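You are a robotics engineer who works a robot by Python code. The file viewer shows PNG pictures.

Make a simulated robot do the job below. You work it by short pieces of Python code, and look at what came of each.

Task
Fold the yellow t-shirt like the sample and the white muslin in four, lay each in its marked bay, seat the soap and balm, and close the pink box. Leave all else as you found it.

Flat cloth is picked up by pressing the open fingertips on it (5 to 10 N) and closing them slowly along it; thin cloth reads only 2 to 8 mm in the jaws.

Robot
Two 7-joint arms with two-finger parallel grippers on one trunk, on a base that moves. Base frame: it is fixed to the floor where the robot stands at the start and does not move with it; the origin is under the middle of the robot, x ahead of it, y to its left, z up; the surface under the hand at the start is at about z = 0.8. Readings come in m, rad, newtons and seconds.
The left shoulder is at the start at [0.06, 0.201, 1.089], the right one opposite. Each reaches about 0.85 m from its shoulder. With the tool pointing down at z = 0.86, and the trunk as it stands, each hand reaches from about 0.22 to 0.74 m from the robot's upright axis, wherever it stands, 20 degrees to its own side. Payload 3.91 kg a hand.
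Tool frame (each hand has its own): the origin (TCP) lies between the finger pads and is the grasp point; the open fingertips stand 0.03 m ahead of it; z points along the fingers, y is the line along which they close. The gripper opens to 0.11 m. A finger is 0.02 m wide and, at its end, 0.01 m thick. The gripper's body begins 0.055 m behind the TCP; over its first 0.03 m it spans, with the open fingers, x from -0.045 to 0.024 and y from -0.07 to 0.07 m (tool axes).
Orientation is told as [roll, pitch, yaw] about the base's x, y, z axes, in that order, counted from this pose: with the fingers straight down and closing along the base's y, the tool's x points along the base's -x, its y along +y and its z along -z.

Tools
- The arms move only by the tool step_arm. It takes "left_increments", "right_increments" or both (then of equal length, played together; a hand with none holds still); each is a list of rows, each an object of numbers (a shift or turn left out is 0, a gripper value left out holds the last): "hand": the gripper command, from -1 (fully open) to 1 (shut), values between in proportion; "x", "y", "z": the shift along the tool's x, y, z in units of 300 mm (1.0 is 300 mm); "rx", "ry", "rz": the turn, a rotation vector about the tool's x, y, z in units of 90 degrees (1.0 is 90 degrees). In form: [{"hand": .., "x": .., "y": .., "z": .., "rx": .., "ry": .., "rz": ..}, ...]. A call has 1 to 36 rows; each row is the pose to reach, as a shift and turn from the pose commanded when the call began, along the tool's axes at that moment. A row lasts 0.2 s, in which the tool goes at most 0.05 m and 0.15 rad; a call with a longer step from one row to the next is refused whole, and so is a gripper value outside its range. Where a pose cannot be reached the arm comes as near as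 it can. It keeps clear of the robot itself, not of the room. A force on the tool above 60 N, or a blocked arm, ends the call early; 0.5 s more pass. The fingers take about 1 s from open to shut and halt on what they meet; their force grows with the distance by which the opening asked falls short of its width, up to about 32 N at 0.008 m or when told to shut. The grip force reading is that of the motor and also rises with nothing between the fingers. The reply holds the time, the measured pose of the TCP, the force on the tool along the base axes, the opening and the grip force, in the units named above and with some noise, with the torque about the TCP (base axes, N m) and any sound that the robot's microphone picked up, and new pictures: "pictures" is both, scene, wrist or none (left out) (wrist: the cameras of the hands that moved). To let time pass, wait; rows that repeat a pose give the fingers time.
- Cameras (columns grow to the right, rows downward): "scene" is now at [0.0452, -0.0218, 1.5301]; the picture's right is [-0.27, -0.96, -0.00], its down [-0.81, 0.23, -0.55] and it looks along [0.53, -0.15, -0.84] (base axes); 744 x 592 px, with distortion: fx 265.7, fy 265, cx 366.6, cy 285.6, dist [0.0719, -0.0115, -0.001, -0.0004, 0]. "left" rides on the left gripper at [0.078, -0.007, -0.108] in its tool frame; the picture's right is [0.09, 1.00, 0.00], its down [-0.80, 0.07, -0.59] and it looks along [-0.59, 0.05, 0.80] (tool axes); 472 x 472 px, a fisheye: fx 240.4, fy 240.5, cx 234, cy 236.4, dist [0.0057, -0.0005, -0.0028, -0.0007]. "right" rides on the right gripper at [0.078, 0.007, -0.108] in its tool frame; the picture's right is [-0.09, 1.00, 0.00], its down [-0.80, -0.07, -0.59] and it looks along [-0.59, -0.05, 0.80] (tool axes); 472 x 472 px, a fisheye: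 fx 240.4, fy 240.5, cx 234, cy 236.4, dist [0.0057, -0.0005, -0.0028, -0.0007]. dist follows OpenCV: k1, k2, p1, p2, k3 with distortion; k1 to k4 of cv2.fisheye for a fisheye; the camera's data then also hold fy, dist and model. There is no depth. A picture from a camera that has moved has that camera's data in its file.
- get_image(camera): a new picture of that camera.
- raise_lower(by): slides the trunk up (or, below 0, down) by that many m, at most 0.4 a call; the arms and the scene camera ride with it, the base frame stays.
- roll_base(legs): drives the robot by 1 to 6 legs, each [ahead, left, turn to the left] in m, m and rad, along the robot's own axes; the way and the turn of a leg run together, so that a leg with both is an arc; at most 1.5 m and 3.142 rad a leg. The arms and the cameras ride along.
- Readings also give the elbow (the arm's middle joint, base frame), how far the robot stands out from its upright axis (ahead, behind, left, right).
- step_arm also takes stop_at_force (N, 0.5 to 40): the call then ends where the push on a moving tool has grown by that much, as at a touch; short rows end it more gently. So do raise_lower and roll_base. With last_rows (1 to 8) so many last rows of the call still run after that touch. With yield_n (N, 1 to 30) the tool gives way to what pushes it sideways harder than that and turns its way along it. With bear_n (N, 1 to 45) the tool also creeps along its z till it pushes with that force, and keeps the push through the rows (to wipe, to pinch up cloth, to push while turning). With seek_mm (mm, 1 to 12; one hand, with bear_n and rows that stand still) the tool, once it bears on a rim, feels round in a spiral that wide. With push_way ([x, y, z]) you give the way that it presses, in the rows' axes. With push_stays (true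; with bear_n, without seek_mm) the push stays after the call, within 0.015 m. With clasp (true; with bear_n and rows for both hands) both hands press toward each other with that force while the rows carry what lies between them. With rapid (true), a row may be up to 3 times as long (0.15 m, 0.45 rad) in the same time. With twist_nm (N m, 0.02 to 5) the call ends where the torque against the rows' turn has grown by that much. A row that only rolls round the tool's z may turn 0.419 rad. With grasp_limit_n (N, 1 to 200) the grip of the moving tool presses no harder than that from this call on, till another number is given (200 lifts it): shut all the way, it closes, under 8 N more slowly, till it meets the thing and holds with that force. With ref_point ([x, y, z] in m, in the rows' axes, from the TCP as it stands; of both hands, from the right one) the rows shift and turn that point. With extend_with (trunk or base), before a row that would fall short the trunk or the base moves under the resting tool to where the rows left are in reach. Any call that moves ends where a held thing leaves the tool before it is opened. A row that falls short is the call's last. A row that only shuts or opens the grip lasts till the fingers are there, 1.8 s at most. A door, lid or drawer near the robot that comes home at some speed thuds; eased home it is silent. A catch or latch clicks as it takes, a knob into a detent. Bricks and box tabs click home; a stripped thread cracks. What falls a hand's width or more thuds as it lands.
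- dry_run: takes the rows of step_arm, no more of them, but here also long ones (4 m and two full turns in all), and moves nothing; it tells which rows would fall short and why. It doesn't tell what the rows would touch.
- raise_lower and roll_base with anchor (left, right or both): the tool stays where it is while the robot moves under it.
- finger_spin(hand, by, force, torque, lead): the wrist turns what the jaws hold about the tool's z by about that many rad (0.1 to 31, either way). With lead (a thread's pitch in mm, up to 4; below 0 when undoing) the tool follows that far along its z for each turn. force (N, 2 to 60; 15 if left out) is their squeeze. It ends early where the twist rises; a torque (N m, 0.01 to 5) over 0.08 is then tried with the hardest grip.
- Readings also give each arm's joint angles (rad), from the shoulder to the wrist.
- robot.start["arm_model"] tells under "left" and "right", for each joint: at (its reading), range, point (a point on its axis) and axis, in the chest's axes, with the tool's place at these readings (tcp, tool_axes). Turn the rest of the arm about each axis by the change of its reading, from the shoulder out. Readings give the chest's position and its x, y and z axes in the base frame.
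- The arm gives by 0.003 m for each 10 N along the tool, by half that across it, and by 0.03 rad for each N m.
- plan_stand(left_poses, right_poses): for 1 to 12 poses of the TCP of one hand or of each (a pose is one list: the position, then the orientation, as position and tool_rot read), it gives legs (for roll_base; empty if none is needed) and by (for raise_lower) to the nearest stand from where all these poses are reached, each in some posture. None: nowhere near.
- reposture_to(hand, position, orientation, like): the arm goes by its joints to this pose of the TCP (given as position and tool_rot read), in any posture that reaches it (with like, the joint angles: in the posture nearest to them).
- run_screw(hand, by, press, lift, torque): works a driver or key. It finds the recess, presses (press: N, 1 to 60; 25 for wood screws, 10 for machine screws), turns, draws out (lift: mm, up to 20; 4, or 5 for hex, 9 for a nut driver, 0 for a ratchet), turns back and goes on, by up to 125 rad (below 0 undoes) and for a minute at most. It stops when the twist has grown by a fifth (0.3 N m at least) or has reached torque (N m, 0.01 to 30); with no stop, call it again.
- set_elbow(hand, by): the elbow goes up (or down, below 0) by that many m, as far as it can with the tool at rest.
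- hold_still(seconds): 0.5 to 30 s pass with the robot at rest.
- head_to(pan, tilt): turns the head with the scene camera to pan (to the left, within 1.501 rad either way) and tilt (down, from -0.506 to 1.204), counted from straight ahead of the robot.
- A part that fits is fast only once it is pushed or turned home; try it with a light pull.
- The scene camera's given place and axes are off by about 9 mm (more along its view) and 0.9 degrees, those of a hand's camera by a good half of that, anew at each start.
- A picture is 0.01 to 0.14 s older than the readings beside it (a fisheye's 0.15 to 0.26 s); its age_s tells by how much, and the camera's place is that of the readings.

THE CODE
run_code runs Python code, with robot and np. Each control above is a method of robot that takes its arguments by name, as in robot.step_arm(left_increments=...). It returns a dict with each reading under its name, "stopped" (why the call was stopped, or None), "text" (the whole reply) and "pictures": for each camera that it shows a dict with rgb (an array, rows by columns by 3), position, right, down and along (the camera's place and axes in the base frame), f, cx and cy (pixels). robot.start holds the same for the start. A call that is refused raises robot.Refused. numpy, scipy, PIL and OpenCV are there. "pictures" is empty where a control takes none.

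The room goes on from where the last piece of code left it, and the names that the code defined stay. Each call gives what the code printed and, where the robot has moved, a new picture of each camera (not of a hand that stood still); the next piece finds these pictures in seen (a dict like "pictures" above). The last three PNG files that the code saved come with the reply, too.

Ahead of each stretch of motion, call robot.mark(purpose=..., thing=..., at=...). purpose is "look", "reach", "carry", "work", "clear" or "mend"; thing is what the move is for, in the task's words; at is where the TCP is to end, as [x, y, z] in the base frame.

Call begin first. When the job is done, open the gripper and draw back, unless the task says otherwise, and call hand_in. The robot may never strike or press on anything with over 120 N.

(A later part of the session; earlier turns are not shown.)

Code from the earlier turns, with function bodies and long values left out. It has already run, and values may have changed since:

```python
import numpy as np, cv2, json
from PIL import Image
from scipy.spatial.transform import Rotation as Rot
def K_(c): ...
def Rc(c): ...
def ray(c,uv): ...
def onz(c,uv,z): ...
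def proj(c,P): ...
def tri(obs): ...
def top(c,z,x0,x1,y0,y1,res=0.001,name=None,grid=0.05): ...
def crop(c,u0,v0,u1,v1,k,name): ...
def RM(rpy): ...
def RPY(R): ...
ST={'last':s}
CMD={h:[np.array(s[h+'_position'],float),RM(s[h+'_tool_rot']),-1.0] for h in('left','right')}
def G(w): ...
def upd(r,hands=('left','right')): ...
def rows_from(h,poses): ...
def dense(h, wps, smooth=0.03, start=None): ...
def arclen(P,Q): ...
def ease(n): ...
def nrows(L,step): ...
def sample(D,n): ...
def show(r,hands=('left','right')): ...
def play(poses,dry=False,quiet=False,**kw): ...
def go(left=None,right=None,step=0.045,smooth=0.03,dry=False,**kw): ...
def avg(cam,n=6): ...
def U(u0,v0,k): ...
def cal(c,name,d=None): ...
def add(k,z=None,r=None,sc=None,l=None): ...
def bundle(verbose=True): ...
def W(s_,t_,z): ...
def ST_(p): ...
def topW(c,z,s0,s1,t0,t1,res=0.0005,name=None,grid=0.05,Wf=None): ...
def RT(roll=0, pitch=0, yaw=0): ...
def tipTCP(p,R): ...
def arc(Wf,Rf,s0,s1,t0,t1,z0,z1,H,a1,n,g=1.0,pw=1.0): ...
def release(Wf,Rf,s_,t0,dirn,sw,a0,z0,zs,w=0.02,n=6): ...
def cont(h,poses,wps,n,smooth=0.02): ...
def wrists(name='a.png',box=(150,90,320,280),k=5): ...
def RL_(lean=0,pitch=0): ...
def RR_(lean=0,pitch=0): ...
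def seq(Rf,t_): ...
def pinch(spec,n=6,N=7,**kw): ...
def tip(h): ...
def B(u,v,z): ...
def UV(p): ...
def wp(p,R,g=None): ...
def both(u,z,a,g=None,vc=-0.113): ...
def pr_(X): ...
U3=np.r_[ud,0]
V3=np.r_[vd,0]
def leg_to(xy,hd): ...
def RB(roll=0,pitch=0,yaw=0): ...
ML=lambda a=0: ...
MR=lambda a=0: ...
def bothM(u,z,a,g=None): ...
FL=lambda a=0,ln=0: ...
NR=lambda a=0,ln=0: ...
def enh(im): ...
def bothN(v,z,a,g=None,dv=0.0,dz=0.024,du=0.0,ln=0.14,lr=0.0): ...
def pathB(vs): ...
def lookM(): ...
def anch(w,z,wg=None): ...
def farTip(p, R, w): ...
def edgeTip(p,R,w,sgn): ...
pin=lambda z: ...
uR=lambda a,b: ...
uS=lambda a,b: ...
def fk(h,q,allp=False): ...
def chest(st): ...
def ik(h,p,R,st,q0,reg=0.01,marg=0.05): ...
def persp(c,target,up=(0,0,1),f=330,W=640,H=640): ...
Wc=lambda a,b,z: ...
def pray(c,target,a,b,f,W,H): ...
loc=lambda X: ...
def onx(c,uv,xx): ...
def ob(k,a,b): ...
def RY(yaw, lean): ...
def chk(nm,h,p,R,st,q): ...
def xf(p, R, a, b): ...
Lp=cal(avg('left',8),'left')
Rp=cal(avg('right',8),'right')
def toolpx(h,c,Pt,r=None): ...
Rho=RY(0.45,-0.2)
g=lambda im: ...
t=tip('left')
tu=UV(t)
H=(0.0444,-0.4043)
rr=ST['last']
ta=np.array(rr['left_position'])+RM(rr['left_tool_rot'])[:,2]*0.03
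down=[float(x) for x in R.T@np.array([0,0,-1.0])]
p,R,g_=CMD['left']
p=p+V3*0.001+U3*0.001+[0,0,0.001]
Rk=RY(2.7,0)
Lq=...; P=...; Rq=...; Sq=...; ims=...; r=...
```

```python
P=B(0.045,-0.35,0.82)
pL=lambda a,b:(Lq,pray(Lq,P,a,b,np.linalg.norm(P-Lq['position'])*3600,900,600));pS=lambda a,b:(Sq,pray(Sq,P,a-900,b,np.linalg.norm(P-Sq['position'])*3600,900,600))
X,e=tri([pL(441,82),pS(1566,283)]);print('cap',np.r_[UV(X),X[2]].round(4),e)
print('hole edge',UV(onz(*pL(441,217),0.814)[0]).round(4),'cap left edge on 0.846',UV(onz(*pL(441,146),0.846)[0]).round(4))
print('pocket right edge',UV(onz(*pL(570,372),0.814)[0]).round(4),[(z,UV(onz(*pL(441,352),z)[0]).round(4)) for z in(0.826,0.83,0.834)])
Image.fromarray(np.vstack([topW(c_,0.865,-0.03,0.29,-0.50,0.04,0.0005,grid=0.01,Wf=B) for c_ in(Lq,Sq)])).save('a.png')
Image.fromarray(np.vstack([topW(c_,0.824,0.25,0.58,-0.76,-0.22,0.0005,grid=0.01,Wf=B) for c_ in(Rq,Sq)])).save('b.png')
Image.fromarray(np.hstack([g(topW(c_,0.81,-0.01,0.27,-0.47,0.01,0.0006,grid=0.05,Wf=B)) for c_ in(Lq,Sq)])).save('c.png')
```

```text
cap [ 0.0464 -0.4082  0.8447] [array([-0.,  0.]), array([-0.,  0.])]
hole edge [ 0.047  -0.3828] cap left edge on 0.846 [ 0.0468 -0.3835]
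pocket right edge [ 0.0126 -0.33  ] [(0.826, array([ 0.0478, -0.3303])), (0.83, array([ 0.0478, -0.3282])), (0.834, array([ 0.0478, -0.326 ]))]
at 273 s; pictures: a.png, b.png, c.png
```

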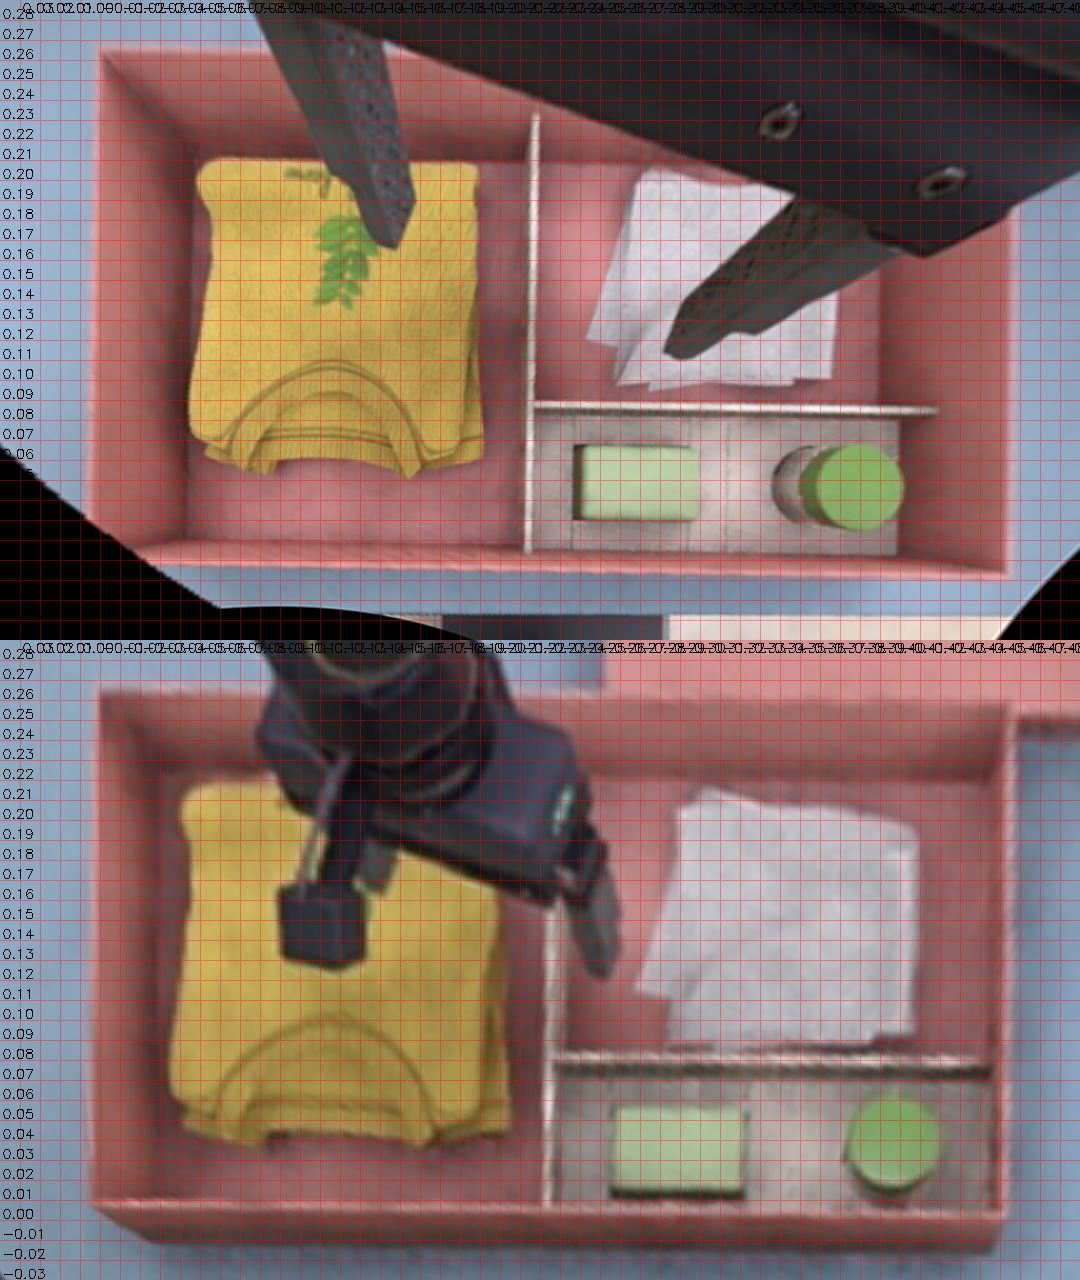

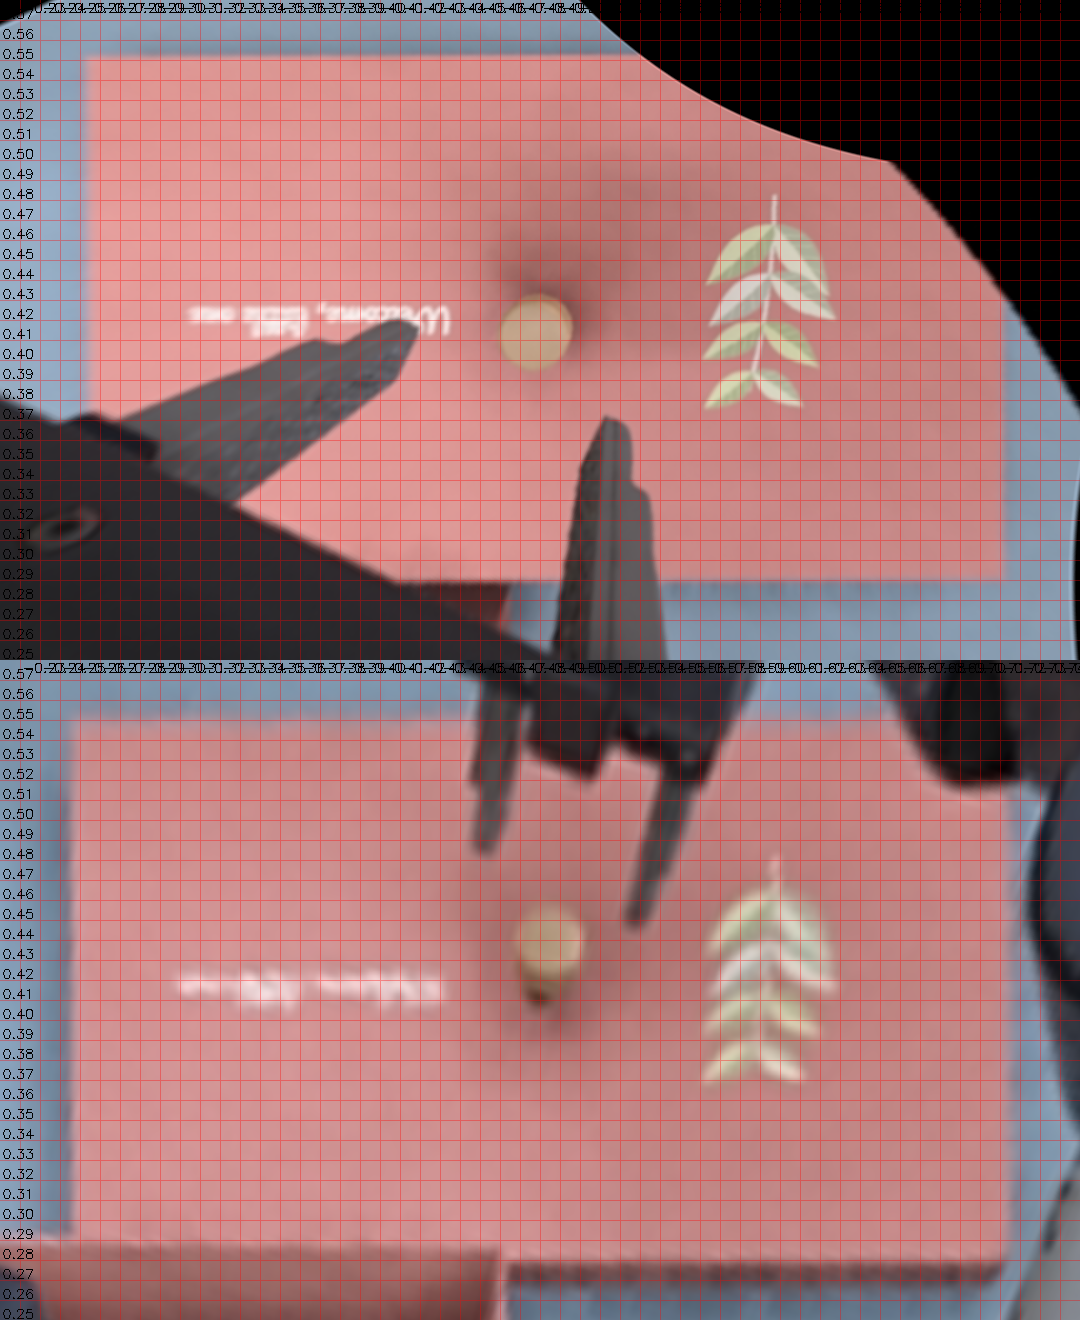

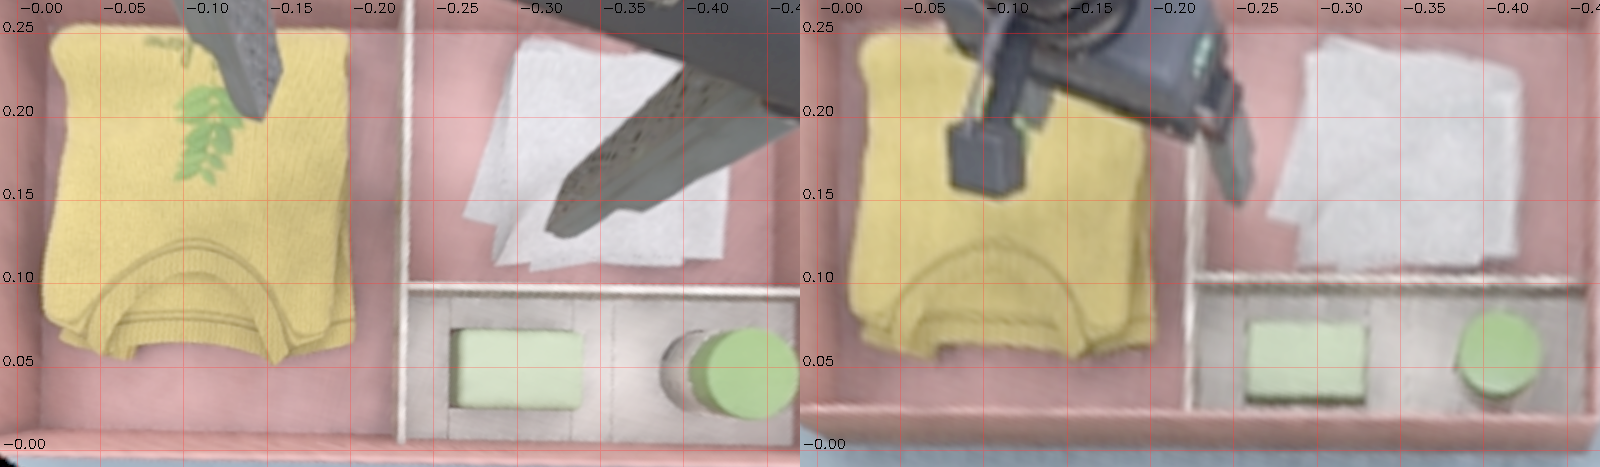

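```python
Lbox,Sbox0,Rlid=Lq,Sq,Rq
Rv=RY(-np.pi/2,0.55);tk=B(0.420,-0.4926,0.828)
WL=[wp(B(0.125,-0.05,0.945),RY(-1.0,0.28),G(0.11)),wp(B(0.13,0.10,0.935),Rv,G(0.11))]
n=13
PL=sample(dense('left',WL,0.03),n)
PR=sample(dense('right',[wp(tk+[0,0,0.04],Rk,G(0.06)),wp(tk,Rk,G(0.055))],0.012),n)
r=play({'left':PL,'right':PR},dry=True)
if 'every row' in r['text']:
    robot.mark(purpose='reach',thing='lid of the pink box (knob)',at=[float(x) for x in PR[-1][0]])
    r=play({'left':PL,'right':PR});print(r['chest position'])
    Rq=cal(avg('right',8),'right');Lq=cal(avg('left',8),'left');Sq=cal(avg('scene',12),'scene');print(pr_(Lq['position']),pr_(Rq['position']),pr_(tip('right')))
    Image.fromarray(np.hstack([g(topW(c_,0.849,0.37,0.47,-0.545,-0.445,0.0002,grid=0.01,Wf=B)) for c_ in(Rq,Rlid,Rp)])).save('b.png')
```

```text
every row is in reach
t 277.1 stopped: None
  left p [0.4008, -0.0251, 0.9562] rot [-0.005, -0.553, -1.688] F [0.2, -0.3, 0.0] w 0.1098 gf 0.0 elb [0.128, 0.056, 1.254]
  right p [0.6179, -0.6592, 0.8573] rot [0.0, 0.005, 2.592] F [0.1, -0.3, 0.1] w 0.0564 gf 0.1 elb [0.326, -0.734, 1.151]
[-0.038, -0.4444, 1.144]
[0.13  0.236 1.01 ] [ 0.481 -0.532  0.957] [ 0.42  -0.493  0.828]
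at 277 s; pictures: scene, right, left, b.png
```

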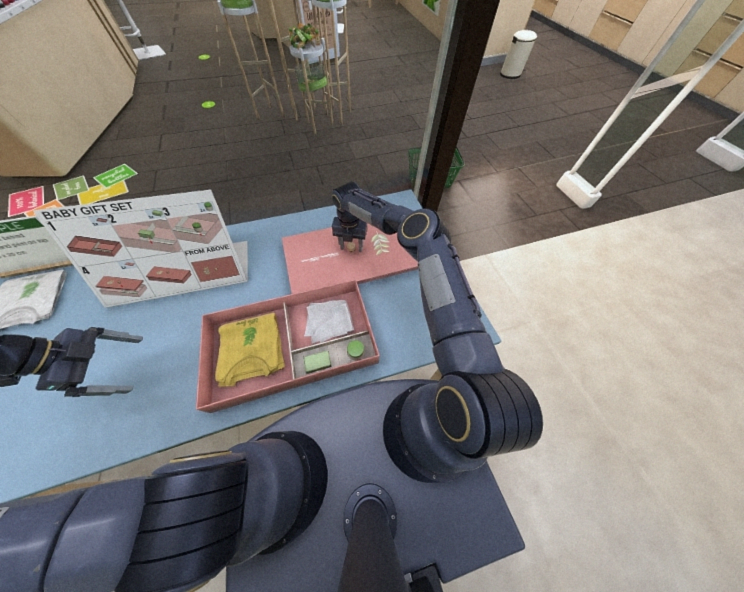

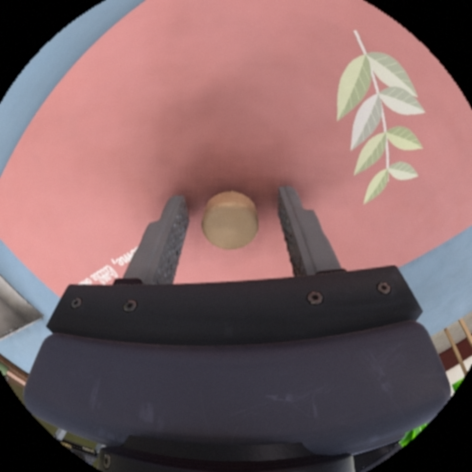

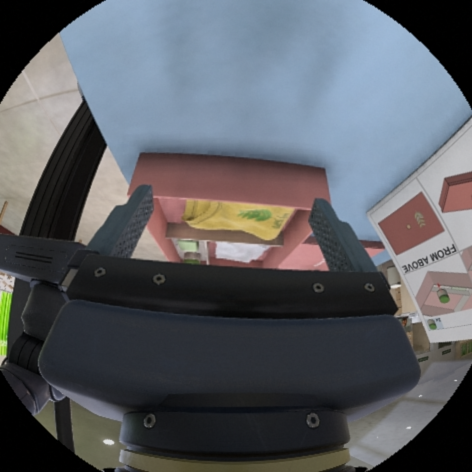

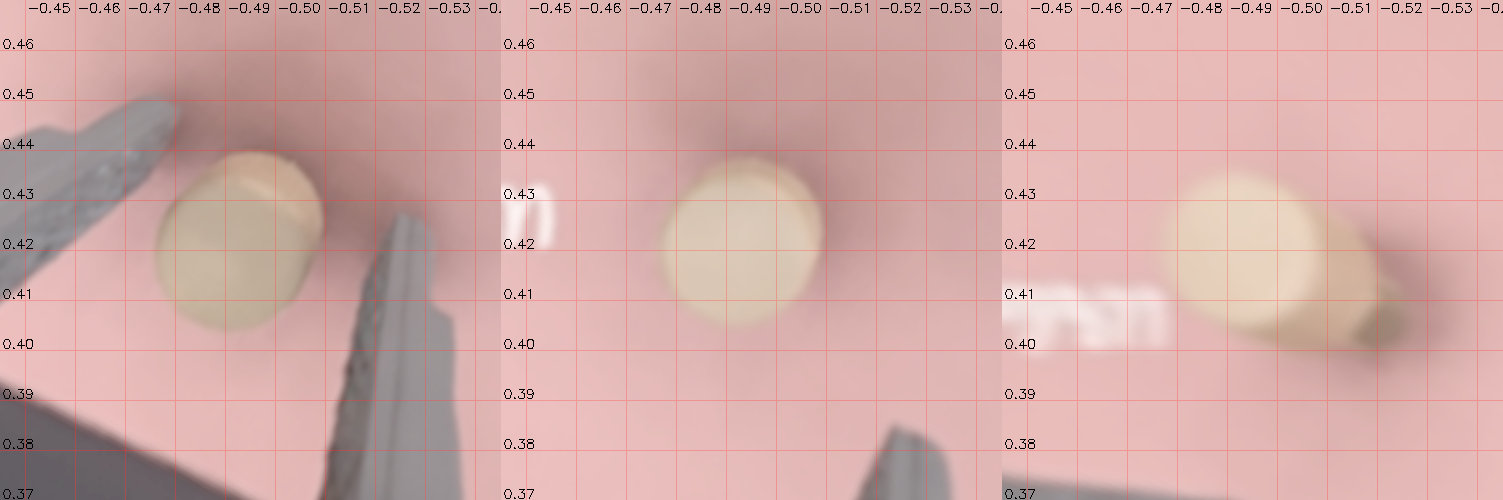

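```python
Lbox2,Sbox=Lq,Sq
from scipy.ndimage import map_coordinates,gaussian_filter1d
def rectpt(par,side,t,z,off=0.0):
    cu,cv,yw,Lu,Lv=par;a,b={'near':(-Lu/2-off,t*Lv/2),'far':(Lu/2+off,t*Lv/2),'left':(t*Lu/2,Lv/2+off),'right':(t*Lu/2,-Lv/2-off)}[side]
    return B(cu+a*np.cos(yw)-b*np.sin(yw),cv+a*np.sin(yw)+b*np.cos(yw),z)
def edges(c,par,side,z,t0=-0.92,t1=0.92,n=24,span=0.010,feat='pink',sign=-1,thr=None):
    I=c['rgb'].astype(float);F=I[...,0]-I[...,2] if feat=='pink' else I.mean(2)
    os_=np.linspace(-span,span,81);out=[]
    for t in np.linspace(t0,t1,n):
        pr=0
        for dt in(-0.015,0,0.015):
            uv=proj(c,np.array([rectpt(par,side,t+dt,z,o) for o in os_]));pr=pr+map_coordinates(F,[uv[:,1],uv[:,0]],order=3,mode='nearest')/3
        gr=sign*gaussian_filter1d(pr,3,order=1);i=int(np.argmax(gr))
        if 3<i<77:
            w=np.clip(gr-0.6*gr[i],0,None);w[:max(0,i-12)]=0;w[i+13:]=0;out.append((t,(w*os_).sum()/w.sum(),gr[i]))
    return np.array(out)
def edgeline(c,par,side,z,**kw):
    E=edges(c,par,side,z,**kw)
    if len(E)<4: return None
    E=E[E[:,2]>0.5*np.median(E[:,2])];ok=np.ones(len(E),bool)
    for _ in range(3):
        k=np.polyfit(E[ok,0],E[ok,1],1);res=E[:,1]-np.polyval(k,E[:,0]);ok=np.abs(res)<max(2.5*np.std(res[ok]),0.0004)
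    half=(par[4] if side in('near','far') else par[3])/2;sg={'near':1,'far':-1,'left':1,'right':-1}[side]
    m=rectpt(par,side,0,z,k[1]);return dict(mid=UV(m).round(4),off=round(k[1],4),yaw=round(par[2]+sg*k[0]/half,4),n=int(ok.sum()),sd=round(float(np.std(res[ok])),4))
bx=(0.134,-0.2375,-0.017,0.257,0.4625)
for nm,c_,L_ in(('scene',Sbox,[('near',0.797,{}),('near',0.865,dict(feat='lum')),('left',0.865,{}),('right',0.865,dict(t1=0.75)),('far',0.865,dict(t0=0.1)),('far',0.865,dict(t0=-0.9,t1=-0.2,feat='lum',sign=1))]),
                ('leftTop',Lbox,[('near',0.865,dict(t1=0.8)),('left',0.865,dict(t0=-0.7)),('right',0.865,dict(t1=0.3)),('far',0.865,dict(t0=0.65,n=10))]),
                ('leftEnd',Lbox2,[('left',0.797,{})])):
    for side,z,kw in L_: print(nm,side,z,edgeline(c_,bx,side,z,**kw))
ld=(0.4195,-0.4915,0.0,0.271,0.473)
for nm,c_,L_ in(('Rlid',Rlid,[('far',0.8185,dict(t0=-0.1)),('near',0.8185,dict(t0=-0.95,t1=-0.35)),('left',0.8185,dict(t0=-0.3)),('right',0.8185,dict(t1=-0.1))]),
                ('Lp',Lp,[('far',0.8185,dict(t0=-0.6)),('left',0.8185,{})]),('Rp',Rp,[('near',0.8185,dict(t1=-0.1)),('far',0.8185,dict(t1=-0.2)),('right',0.8185,dict(t0=0.2))]),
                ('scene',Sbox0,[('far',0.8185,dict(t0=0.15)),('near',0.797,dict(t0=-0.95,t1=-0.05)),('left',0.8185,dict(t0=-0.8)),('right',0.8185,dict(t1=0.5))])):
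    for side,z,kw in L_: print(nm,side,z,edgeline(c_,ld,side,z,**kw))
robot.mark(purpose='carry',thing='lid of the pink box',at=[float(x) for x in tipTCP(B(0.134,-0.2375,0.877),Rk)])
r=play({'right':[(CMD['right'][0],CMD['right'][1],1.0)]})
if 0.024<r['right_gripper_width']<0.034:
    r=go(right=[wp(tk+[0,0,0.03],Rk)],step=0.012);print(r['right_ft_torque'])
```

```text
scene near 0.797 {'mid': array([ 0.0043, -0.2353]), 'off': np.float64(0.0012), 'yaw': np.float64(-0.013), 'n': 24, 'sd': 0.0003}
scene near 0.865 {'mid': array([ 0.0035, -0.2353]), 'off': np.float64(0.002), 'yaw': np.float64(-0.0131), 'n': 23, 'sd': 0.0003}
scene left 0.865 {'mid': array([ 0.138 , -0.0047]), 'off': np.float64(0.0016), 'yaw': np.float64(-0.0126), 'n': 24, 'sd': 0.0002}
scene right 0.865 {'mid': array([ 0.1301, -0.4658]), 'off': np.float64(-0.0029), 'yaw': np.float64(-0.0101), 'n': 22, 'sd': 0.0001}
scene far 0.865 {'mid': array([ 0.2647, -0.2397]), 'off': np.float64(0.0022), 'yaw': np.float64(-0.0129), 'n': 24, 'sd': 0.0003}
scene far 0.865 {'mid': array([ 0.2609, -0.2397]), 'off': np.float64(-0.0015), 'yaw': np.float64(-0.0114), 'n': 24, 'sd': 0.0005}
leftTop near 0.865 {'mid': array([ 0.0038, -0.2353]), 'off': np.float64(0.0017), 'yaw': np.float64(-0.0181), 'n': 24, 'sd': 0.0}
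leftTop left 0.865 {'mid': array([ 0.138, -0.005]), 'off': np.float64(0.0013), 'yaw': np.float64(-0.022), 'n': 24, 'sd': 0.0001}
leftTop right 0.865 {'mid': array([ 0.1301, -0.4675]), 'off': np.float64(-0.0012), 'yaw': np.float64(-0.0138), 'n': 22, 'sd': 0.0001}
leftTop far 0.865 {'mid': array([ 0.2636, -0.2397]), 'off': np.float64(0.0011), 'yaw': np.float64(-0.0179), 'n': 10, 'sd': 0.0001}
leftEnd left 0.797 {'mid': array([ 0.1379, -0.01  ]), 'off': np.float64(-0.0037), 'yaw': np.float64(-0.0134), 'n': 24, 'sd': 0.0001}
Rlid far 0.8185 {'mid': array([ 0.5551, -0.4915]), 'off': np.float64(0.0001), 'yaw': np.float64(0.0033), 'n': 24, 'sd': 0.0}
Rlid near 0.8185 {'mid': array([ 0.2846, -0.4915]), 'off': np.float64(-0.0006), 'yaw': np.float64(0.0027), 'n': 24, 'sd': 0.0}
Rlid left 0.8185 {'mid': array([ 0.4195, -0.2564]), 'off': np.float64(-0.0014), 'yaw': np.float64(0.0071), 'n': 24, 'sd': 0.0001}
Rlid right 0.8185 {'mid': array([ 0.4195, -0.7266]), 'off': np.float64(-0.0014), 'yaw': np.float64(0.002), 'n': 24, 'sd': 0.0001}
Lp far 0.8185 {'mid': array([ 0.5508, -0.4915]), 'off': np.float64(-0.0042), 'yaw': np.float64(-0.0016), 'n': 24, 'sd': 0.0002}
Lp left 0.8185 {'mid': array([ 0.4195, -0.2559]), 'off': np.float64(-0.0009), 'yaw': np.float64(0.002), 'n': 24, 'sd': 0.0001}
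Rp near 0.8185 {'mid': array([ 0.2845, -0.4915]), 'off': np.float64(-0.0005), 'yaw': np.float64(-0.0024), 'n': 18, 'sd': 0.0001}
Rp far 0.8185 {'mid': array([ 0.557 , -0.4915]), 'off': np.float64(0.002), 'yaw': np.float64(0.0009), 'n': 18, 'sd': 0.0001}
Rp right 0.8185 {'mid': array([ 0.4195, -0.7271]), 'off': np.float64(-0.0009), 'yaw': np.float64(-0.0031), 'n': 24, 'sd': 0.0001}
scene far 0.8185 {'mid': array([ 0.5571, -0.4915]), 'off': np.float64(0.0021), 'yaw': np.float64(0.0052), 'n': 24, 'sd': 0.0005}
scene near 0.797 {'mid': array([ 0.2839, -0.4915]), 'off': np.float64(0.0001), 'yaw': np.float64(0.0012), 'n': 23, 'sd': 0.0005}
scene left 0.8185 {'mid': array([ 0.4195, -0.2543]), 'off': np.float64(0.0007), 'yaw': np.float64(0.0027), 'n': 23, 'sd': 0.0002}
scene right 0.8185 {'mid': array([ 0.4195, -0.7272]), 'off': np.float64(-0.0008), 'yaw': np.float64(0.0044), 'n': 24, 'sd': 0.0003}
t 278.4 stopped: None
  right p [0.6183, -0.66, 0.8569] rot [0.002, 0.004, 2.592] F [0.3, 0.2, 0.2] w 0.0308 gf 32.0 elb [0.327, -0.733, 1.15]
t 279.4 stopped: None
  right p [0.6177, -0.6602, 0.8875] rot [0.002, 0.004, 2.594] F [0.1, -0.4, -2.1] w 0.0308 gf 31.7 elb [0.324, -0.739, 1.167]
[0.05, 0.01, -0.01]
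at 279 s; pictures: scene, right
```

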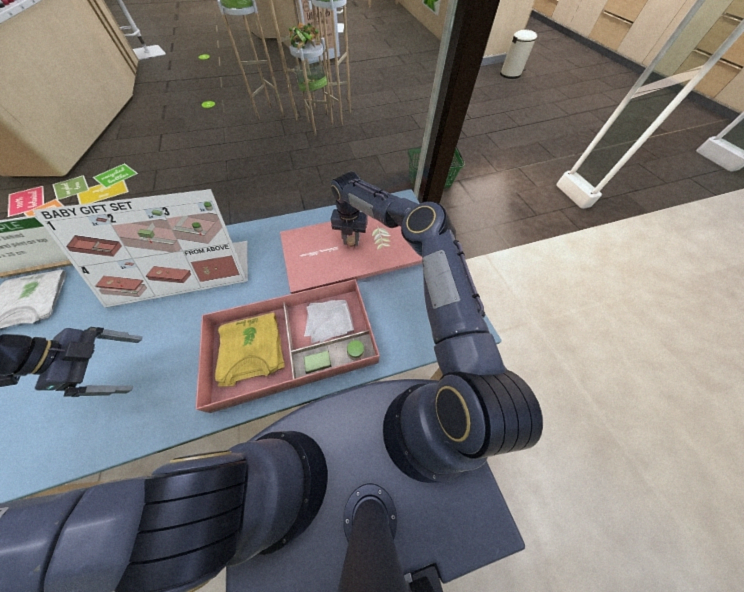

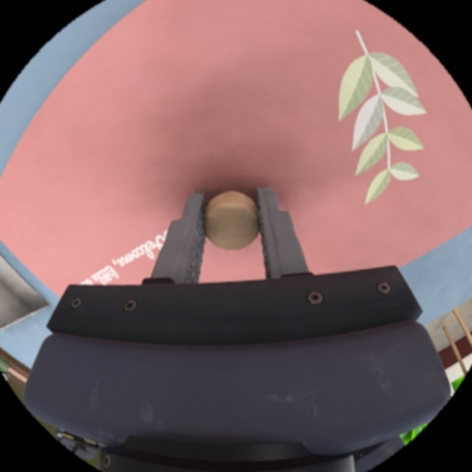

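```python
yf=2.7-np.pi-0.016;Rf=RY(yf,0);C=(0.134,-0.2356)
WR=[wp(tk+[0,0,0.085],Rk),wp(B(0.385,-0.485,0.928),RY(2.7-0.5,0)),wp(B(0.30,-0.45,0.928),RY(2.7-np.pi/2,0)),wp(B(0.21,-0.335,0.928),RY(2.7-0.88*np.pi,0)),wp(B(0.145,-0.25,0.922),Rf),wp(B(*C,0.909),Rf)]
D=dense('right',WR,0.02);n=nrows(arclen(D[0],D[1])[-1],0.045);PR=sample(D,n);print(n)
cor=np.array([rectpt(ld,s,t,0.797) for s in('near','far') for t in np.linspace(-1,1,21)]+[rectpt(ld,s,t,0.797) for s in('left','right') for t in np.linspace(-1,1,11)]);corT=(cor-tipTCP(tk,Rk))@Rk
for p,R,_ in PR:
    Q=p+corT@R.T;q=np.array([UV(x) for x in Q]);over=((q[:,0]<0.27)&(q[:,1]>-0.475)).any()
    print(np.round([q[:,0].min(),q[:,0].max(),q[:,1].min(),q[:,1].max(),Q[:,2].min(),np.min(np.hypot(np.clip(0.45-q[:,0],0,None),np.clip(-0.125-q[:,1],0,None)))],3),over)
r=play({'right':PR},dry=True)
```

```text
27
[ 0.284  0.555 -0.728 -0.255  0.849  0.13 ] False
[ 0.275  0.559 -0.731 -0.251  0.881  0.13 ] False
[ 0.237  0.58  -0.744 -0.234  0.887  0.13 ] False
[ 0.201  0.597 -0.752 -0.221  0.891  0.125] True
[ 0.169  0.611 -0.756 -0.214  0.895  0.117] True
[ 0.141  0.621 -0.754 -0.21   0.897  0.103] True
[ 0.115  0.625 -0.746 -0.209  0.897  0.091] True
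[ 0.095  0.625 -0.734 -0.213  0.897  0.089] True
[ 0.078  0.621 -0.717 -0.222  0.897  0.097] True
[ 0.067  0.612 -0.695 -0.235  0.897  0.11 ] True
[ 0.06   0.598 -0.67  -0.252  0.897  0.127] True
[ 0.058  0.579 -0.641 -0.272  0.897  0.147] True
[ 0.061  0.556 -0.608 -0.296  0.897  0.171] True
[ 0.056  0.54  -0.591 -0.3    0.897  0.191] True
[ 0.031  0.544 -0.608 -0.258  0.897  0.196] True
[ 0.012  0.544 -0.621 -0.219  0.897  0.198] True
[-0.004  0.54  -0.631 -0.184  0.897  0.198] True
[-0.014  0.53  -0.637 -0.153  0.897  0.196] True
[-0.02   0.516 -0.639 -0.126  0.897  0.192] True
[-0.021  0.497 -0.636 -0.104  0.897  0.186] True
[-0.018  0.474 -0.629 -0.086  0.897  0.179] True
[-0.01   0.446 -0.617 -0.072  0.897  0.171] True
[-0.002  0.41  -0.595 -0.059  0.896  0.164] True
[ 0.001  0.363 -0.558 -0.04   0.894  0.162] True
[ 0.008  0.313 -0.516 -0.025  0.892  0.164] True
[ 0.004  0.283 -0.487 -0.01   0.887  0.167] True
[-0.005  0.274 -0.475  0.002  0.878  0.176] True
right hand would fall short: row 26, 27 (row 26: joint 7 at its end (1 is at the shoulder); short by 0.006 m and 1.257 rad; another posture of the arm reaches the last pose; with extend_with the robot looks for a place from which the rows are in reach)
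at 279 s; pictures: scene
```

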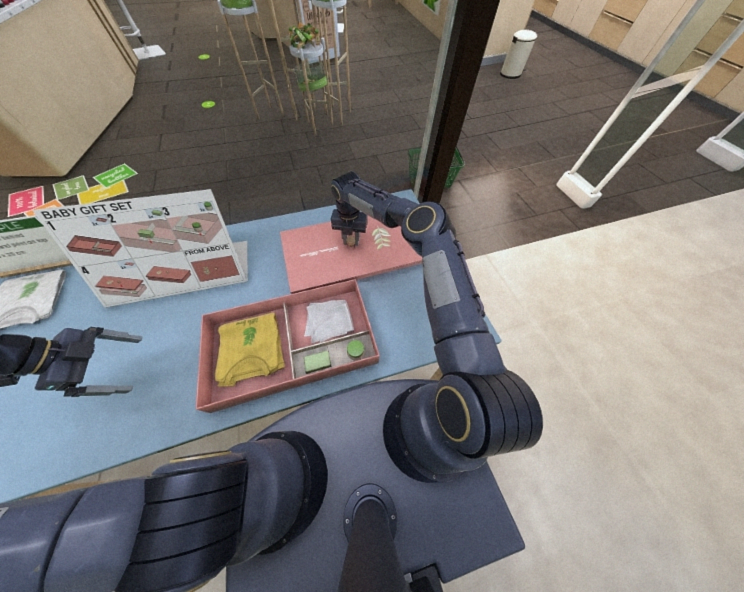

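```python
def rows_from(h,poses):
    p0,Ra,_=CMD[h]; out=[];prev=np.zeros(3)
    for p,R,g in poses:
        d=Ra.T@(np.array(p)-p0)/0.3; rv=Rot.from_matrix(Ra.T@R).as_rotvec();a=np.linalg.norm(rv)
        if a>1e-6:
            alt=rv/a*(a-2*np.pi)
            if np.linalg.norm(alt-prev)<np.linalg.norm(rv-prev): rv=alt
        prev=rv;rv=rv/(np.pi/2)
        out.append(dict(x=float(d[0]),y=float(d[1]),z=float(d[2]),rx=float(rv[0]),ry=float(rv[1]),rz=float(rv[2]),hand=float(g)))
    return out
WR=[wp(tk+[0,0,0.095],Rk),wp(B(0.385,-0.485,0.932),RY(2.7-0.5,0)),wp(B(0.30,-0.45,0.932),RY(2.7-np.pi/2,0)),wp(B(0.21,-0.335,0.932),RY(2.7-0.88*np.pi,0)),wp(B(0.145,-0.25,0.925),Rf),wp(B(*C,0.911),Rf)]
D=dense('right',WR,0.02);n=nrows(arclen(D[0],D[1])[-1],0.045)+3;PR=sample(D,n)
r=play({'right':PR},dry=True)
if 'every row' in r['text']:
    robot.mark(purpose='carry',thing='lid of the pink box',at=[float(x) for x in tipTCP(B(*C,0.877),Rf)])
    r=play({'right':PR});print(r['chest position'],r['right_ft_torque'])
    Rq=cal(avg('right',8),'right');Lq=cal(avg('left',8),'left');Sq=cal(avg('scene',12),'scene')
    crop(Sq['rgb'],170,250,410,440,6,'a.png');crop(Lq['rgb'],100,130,370,290,6,'b.png')
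```

```text
every row is in reach
t 285.9 stopped: None
  right p [0.3616, -0.3735, 0.9402] rot [0.004, -0.004, -0.562] F [0.1, -0.3, -1.9] w 0.0308 gf 31.8 elb [0.252, -0.579, 1.353]
[-0.0382, -0.444, 1.1435] [0.04, 0.0, 0.0]
at 286 s; pictures: scene, right, a.png, b.png
```

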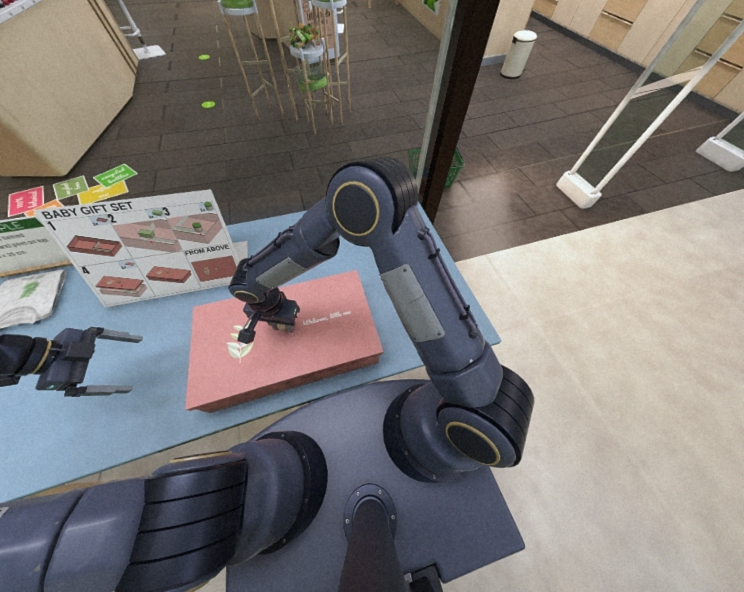

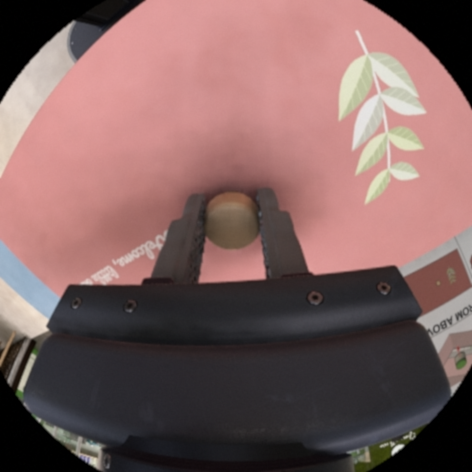

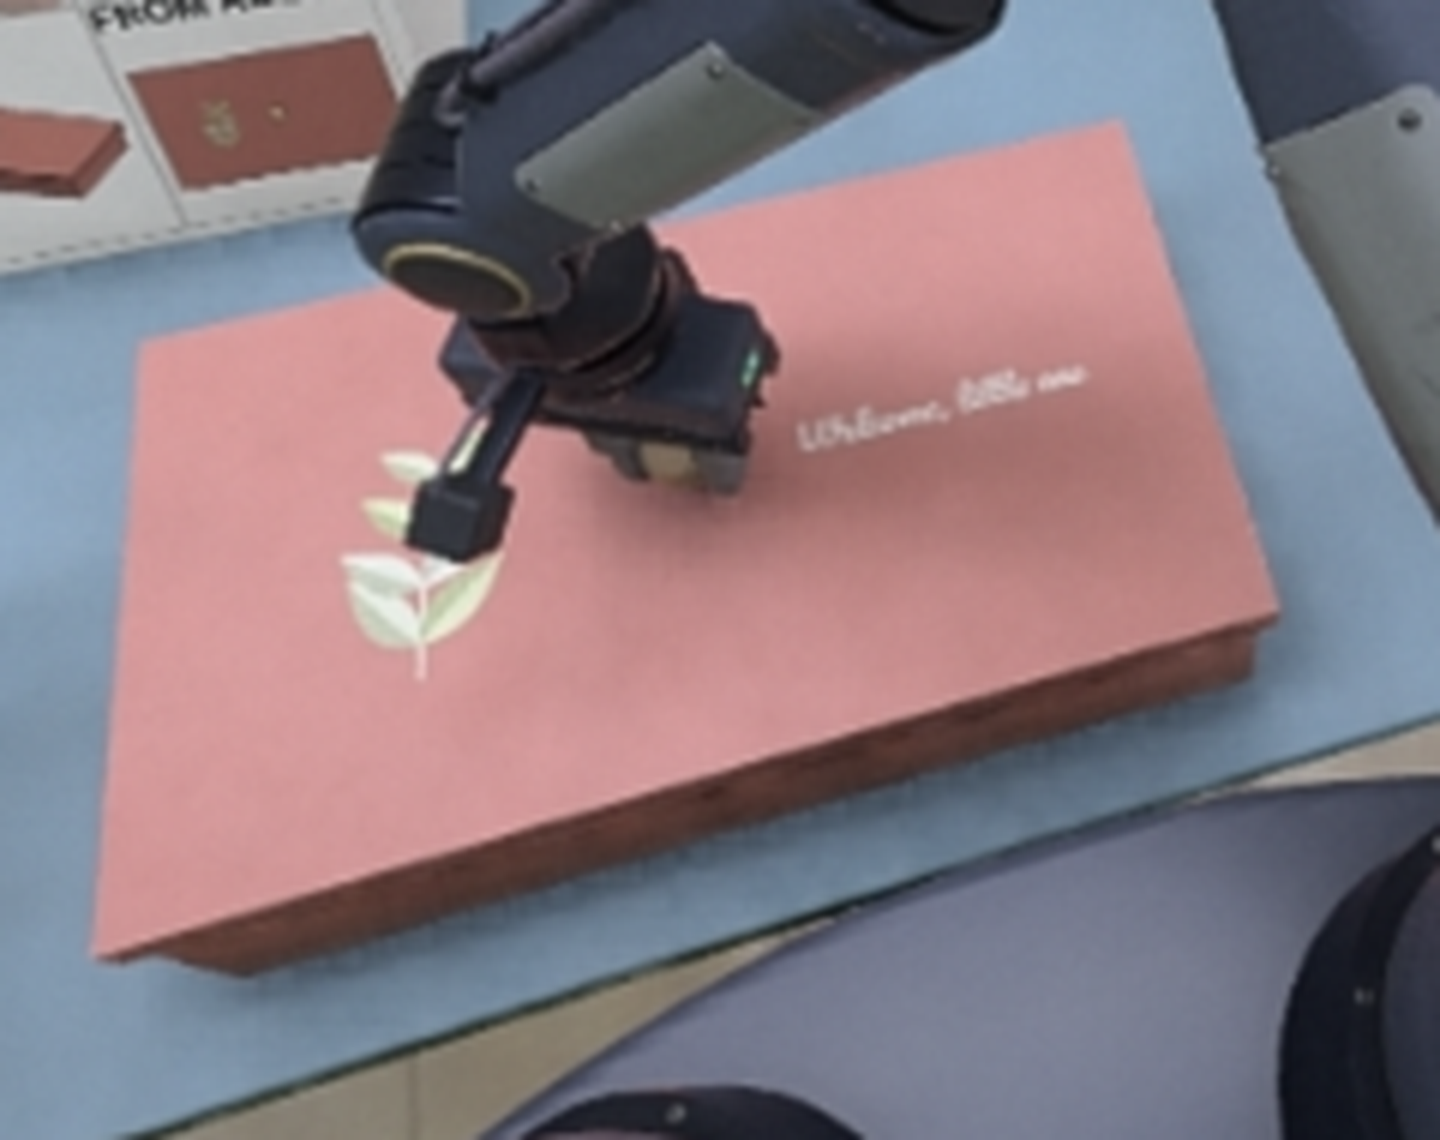

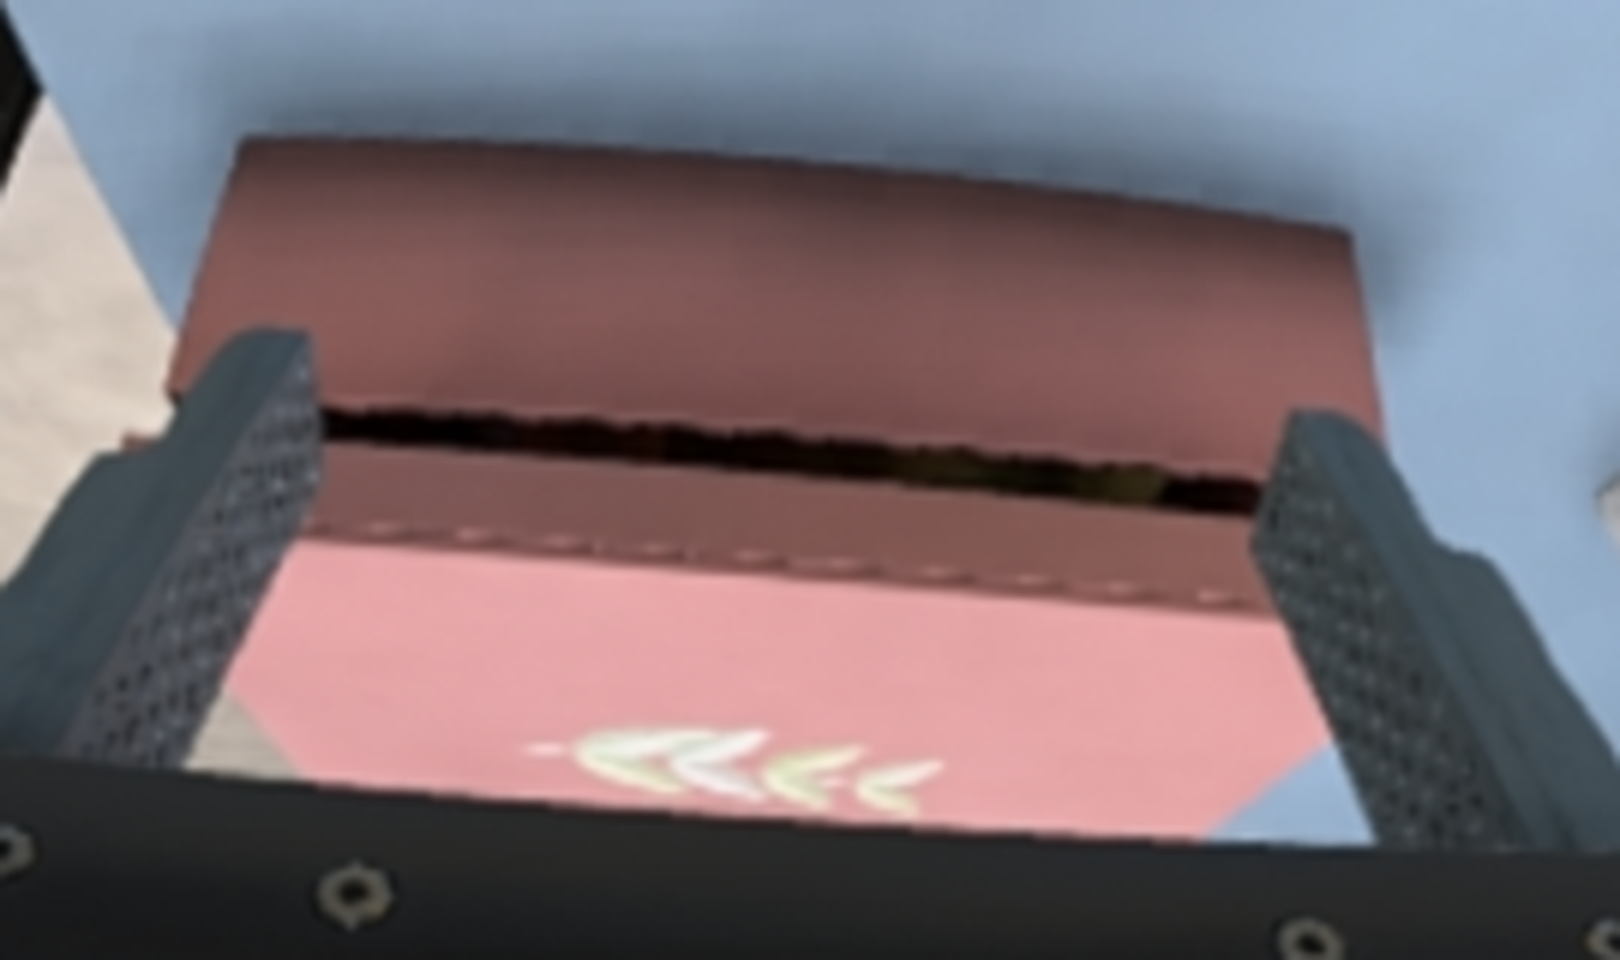

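```python
ta=np.array(r['right_position'])+RM(r['right_tool_rot'])[:,2]*0.03;print(UV(ta).round(4),ta[2])
zt=0.8185+(ta[2]-0.8275)
ld2=(C[0],C[1],-0.014,0.272,0.4715)
for z in(zt,zt-0.003):
  print('z',z)
  for side,kw in(('near',dict(feat='lum')),('left',{}),('right',{}),('far',dict(t0=-0.92,t1=-0.15)),('far',dict(t0=0.55,t1=0.95,n=12))): print(' scene',side,edgeline(Sq,ld2,side,z,**kw))
print('box near',edgeline(Sq,bx,'near',0.797,t1=0.85))
print('L box bottom',edgeline(Lq,bx,'left',0.797));print('L rim',edgeline(Lq,bx,'left',0.865,t0=-0.6,t1=0.6,feat='lum',sign=1))
print('L skirt bottom',edgeline(Lq,ld2,'left',zt-0.0215,t0=-0.6,t1=0.6,feat='lum',sign=-1,span=0.014));print('L top',edgeline(Lq,ld2,'left',zt,t0=-0.6,t1=0.6,feat='lum',sign=-1,span=0.014))
print('L near',edgeline(Lq,ld2,'near',zt,t0=0.25,t1=0.5,n=10),'L far',edgeline(Lq,ld2,'far',zt,t0=0.1,t1=0.45,n=10))
print('R near',edgeline(Rq,ld2,'near',zt,t0=-0.3,t1=0.1,n=10),'R far',edgeline(Rq,ld2,'far',zt,t0=0.1,t1=0.9,n=10))
Image.fromarray(topW(Sq,zt,-0.03,0.30,-0.50,0.03,0.0005,grid=0.01,Wf=B)).save('a.png')
```

```text
[ 0.1336 -0.2358] 0.91020047999744
z 0.90120047999744
 scene near {'mid': array([-0.0002, -0.2337]), 'off': np.float64(-0.0018), 'yaw': np.float64(-0.0113), 'n': 24, 'sd': 0.0001}
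 scene left {'mid': array([ 0.1373, -0.0001]), 'off': np.float64(-0.0002), 'yaw': np.float64(-0.0058), 'n': 24, 'sd': 0.0002}
 scene right {'mid': array([ 0.1307, -0.4729]), 'off': np.float64(0.0016), 'yaw': np.float64(-0.0129), 'n': 24, 'sd': 0.0002}
 scene far {'mid': array([ 0.2743, -0.2376]), 'off': np.float64(0.0043), 'yaw': np.float64(-0.0143), 'n': 23, 'sd': 0.0002}
 scene far {'mid': array([ 0.2741, -0.2376]), 'off': np.float64(0.0042), 'yaw': np.float64(-0.0108), 'n': 11, 'sd': 0.0001}
z 0.89820047999744
 scene near {'mid': array([ 0.0007, -0.2337]), 'off': np.float64(-0.0027), 'yaw': np.float64(-0.0113), 'n': 24, 'sd': 0.0001}
 scene left {'mid': array([0.1373, 0.0015]), 'off': np.float64(0.0014), 'yaw': np.float64(-0.0058), 'n': 24, 'sd': 0.0002}
 scene right {'mid': array([ 0.1307, -0.4733]), 'off': np.float64(0.002), 'yaw': np.float64(-0.0131), 'n': 24, 'sd': 0.0002}
 scene far {'mid': array([ 0.2762, -0.2376]), 'off': np.float64(0.0062), 'yaw': np.float64(-0.0141), 'n': 23, 'sd': 0.0001}
 scene far {'mid': array([ 0.2762, -0.2376]), 'off': np.float64(0.0062), 'yaw': np.float64(-0.0109), 'n': 11, 'sd': 0.0002}
box near {'mid': array([ 0.0041, -0.2353]), 'off': np.float64(0.0014), 'yaw': np.float64(-0.0124), 'n': 24, 'sd': 0.0004}
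L box bottom {'mid': array([ 0.1379, -0.0105]), 'off': np.float64(-0.0042), 'yaw': np.float64(-0.0128), 'n': 24, 'sd': 0.0002}
L rim {'mid': array([ 0.1378, -0.0146]), 'off': np.float64(-0.0083), 'yaw': np.float64(-0.0155), 'n': 24, 'sd': 0.0003}
L skirt bottom {'mid': array([ 0.1372, -0.0055]), 'off': np.float64(-0.0056), 'yaw': np.float64(-0.0259), 'n': 24, 'sd': 0.0003}
L top {'mid': array([ 0.1372, -0.0057]), 'off': np.float64(-0.0058), 'yaw': np.float64(-0.028), 'n': 24, 'sd': 0.0004}
L near {'mid': array([-0.0011, -0.2337]), 'off': np.float64(-0.0008), 'yaw': np.float64(-0.0197), 'n': 10, 'sd': 0.0003} L far {'mid': array([ 0.2749, -0.2376]), 'off': np.float64(0.0049), 'yaw': np.float64(0.0163), 'n': 6, 'sd': 0.0007}
R near {'mid': array([ 0.001 , -0.2337]), 'off': np.float64(-0.003), 'yaw': np.float64(0.0012), 'n': 10, 'sd': 0.0001} R far {'mid': array([ 0.2621, -0.2374]), 'off': np.float64(-0.0079), 'yaw': np.float64(-0.0935), 'n': 7, 'sd': 0.0033}
at 286 s; pictures: a.png
```

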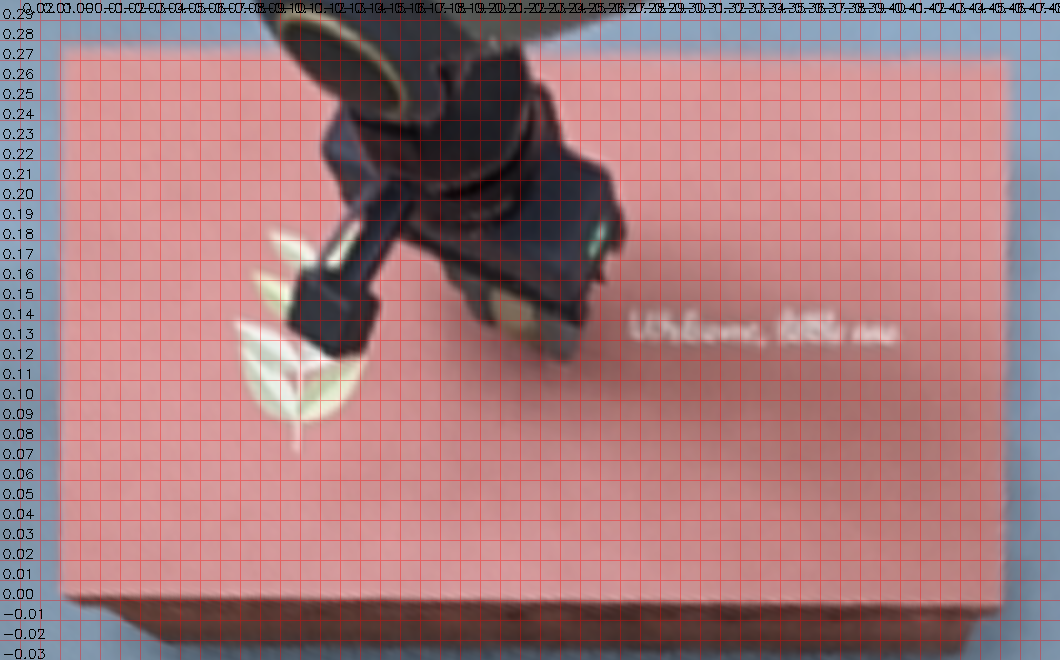

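```python
C2_=(0.1316,-0.2348);Rf2=Rot.from_rotvec(V3*0.006).as_matrix()@RY(yf+0.002,0)
print('tilt check: far side dz',(Rot.from_rotvec(V3*0.006).as_matrix()@U3)[2])
robot.mark(purpose='carry',thing='lid of the pink box',at=[float(x) for x in tipTCP(B(*C2_,0.877),Rf2)])
r=go(right=[wp(B(*C2_,0.903),Rf2),wp(B(*C2_,0.871),Rf2)],step=0.007,smooth=0.0,stop_at_force=4.5)
print(UV(tip('right')).round(4),tip('right')[2],r['right_ft_torque']);print({k:v for k,v in r.items() if k not in('text','pictures') and not k.startswith(('left','right','chest'))})
Rq=cal(avg('right',8),'right');Lq=cal(avg('left',8),'left');Sq=cal(avg('scene',12),'scene')
crop(Sq['rgb'],170,250,410,440,6,'a.png');crop(Lq['rgb'],100,130,370,290,6,'b.png')
```

```text
tilt check: far side dz -0.0059999640000648015
t 288.1 stopped: stopped in row 8 (right hand): the force on the tool changed by as much as was asked; the commanded pose now lies on the row's line, as far along as the tool got
  right p [0.3599, -0.3724, 0.9089] rot [0.0, 0.005, -0.562] F [0.4, -0.6, -0.2] w 0.0308 gf 32.1 elb [0.262, -0.568, 1.336]
[ 0.1315 -0.2348] 0.8789003749992188 [0.04, -0.02, 0.01]
{'stopped': "stopped in row 8 (right hand): the force on the tool changed by as much as was asked; the commanded pose now lies on the row's line, as far along as the tool got", 'time_s': 288.1, 'trunk travel left (down, up)': [-0.586, 0.004], 'robot x, y, heading': [-0.0409, -0.4484, -0.107], 'stands out': [0.46, 0.29, 0.63, 0.3], 'head pan, tilt': [-0.274, 0.993], 'stopped in row 8 (right hand)': "the force on the tool changed by as much as was asked; the commanded pose now lies on the row's line, as far along as the tool got"}
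at 288 s; pictures: scene, right, a.png, b.png
```

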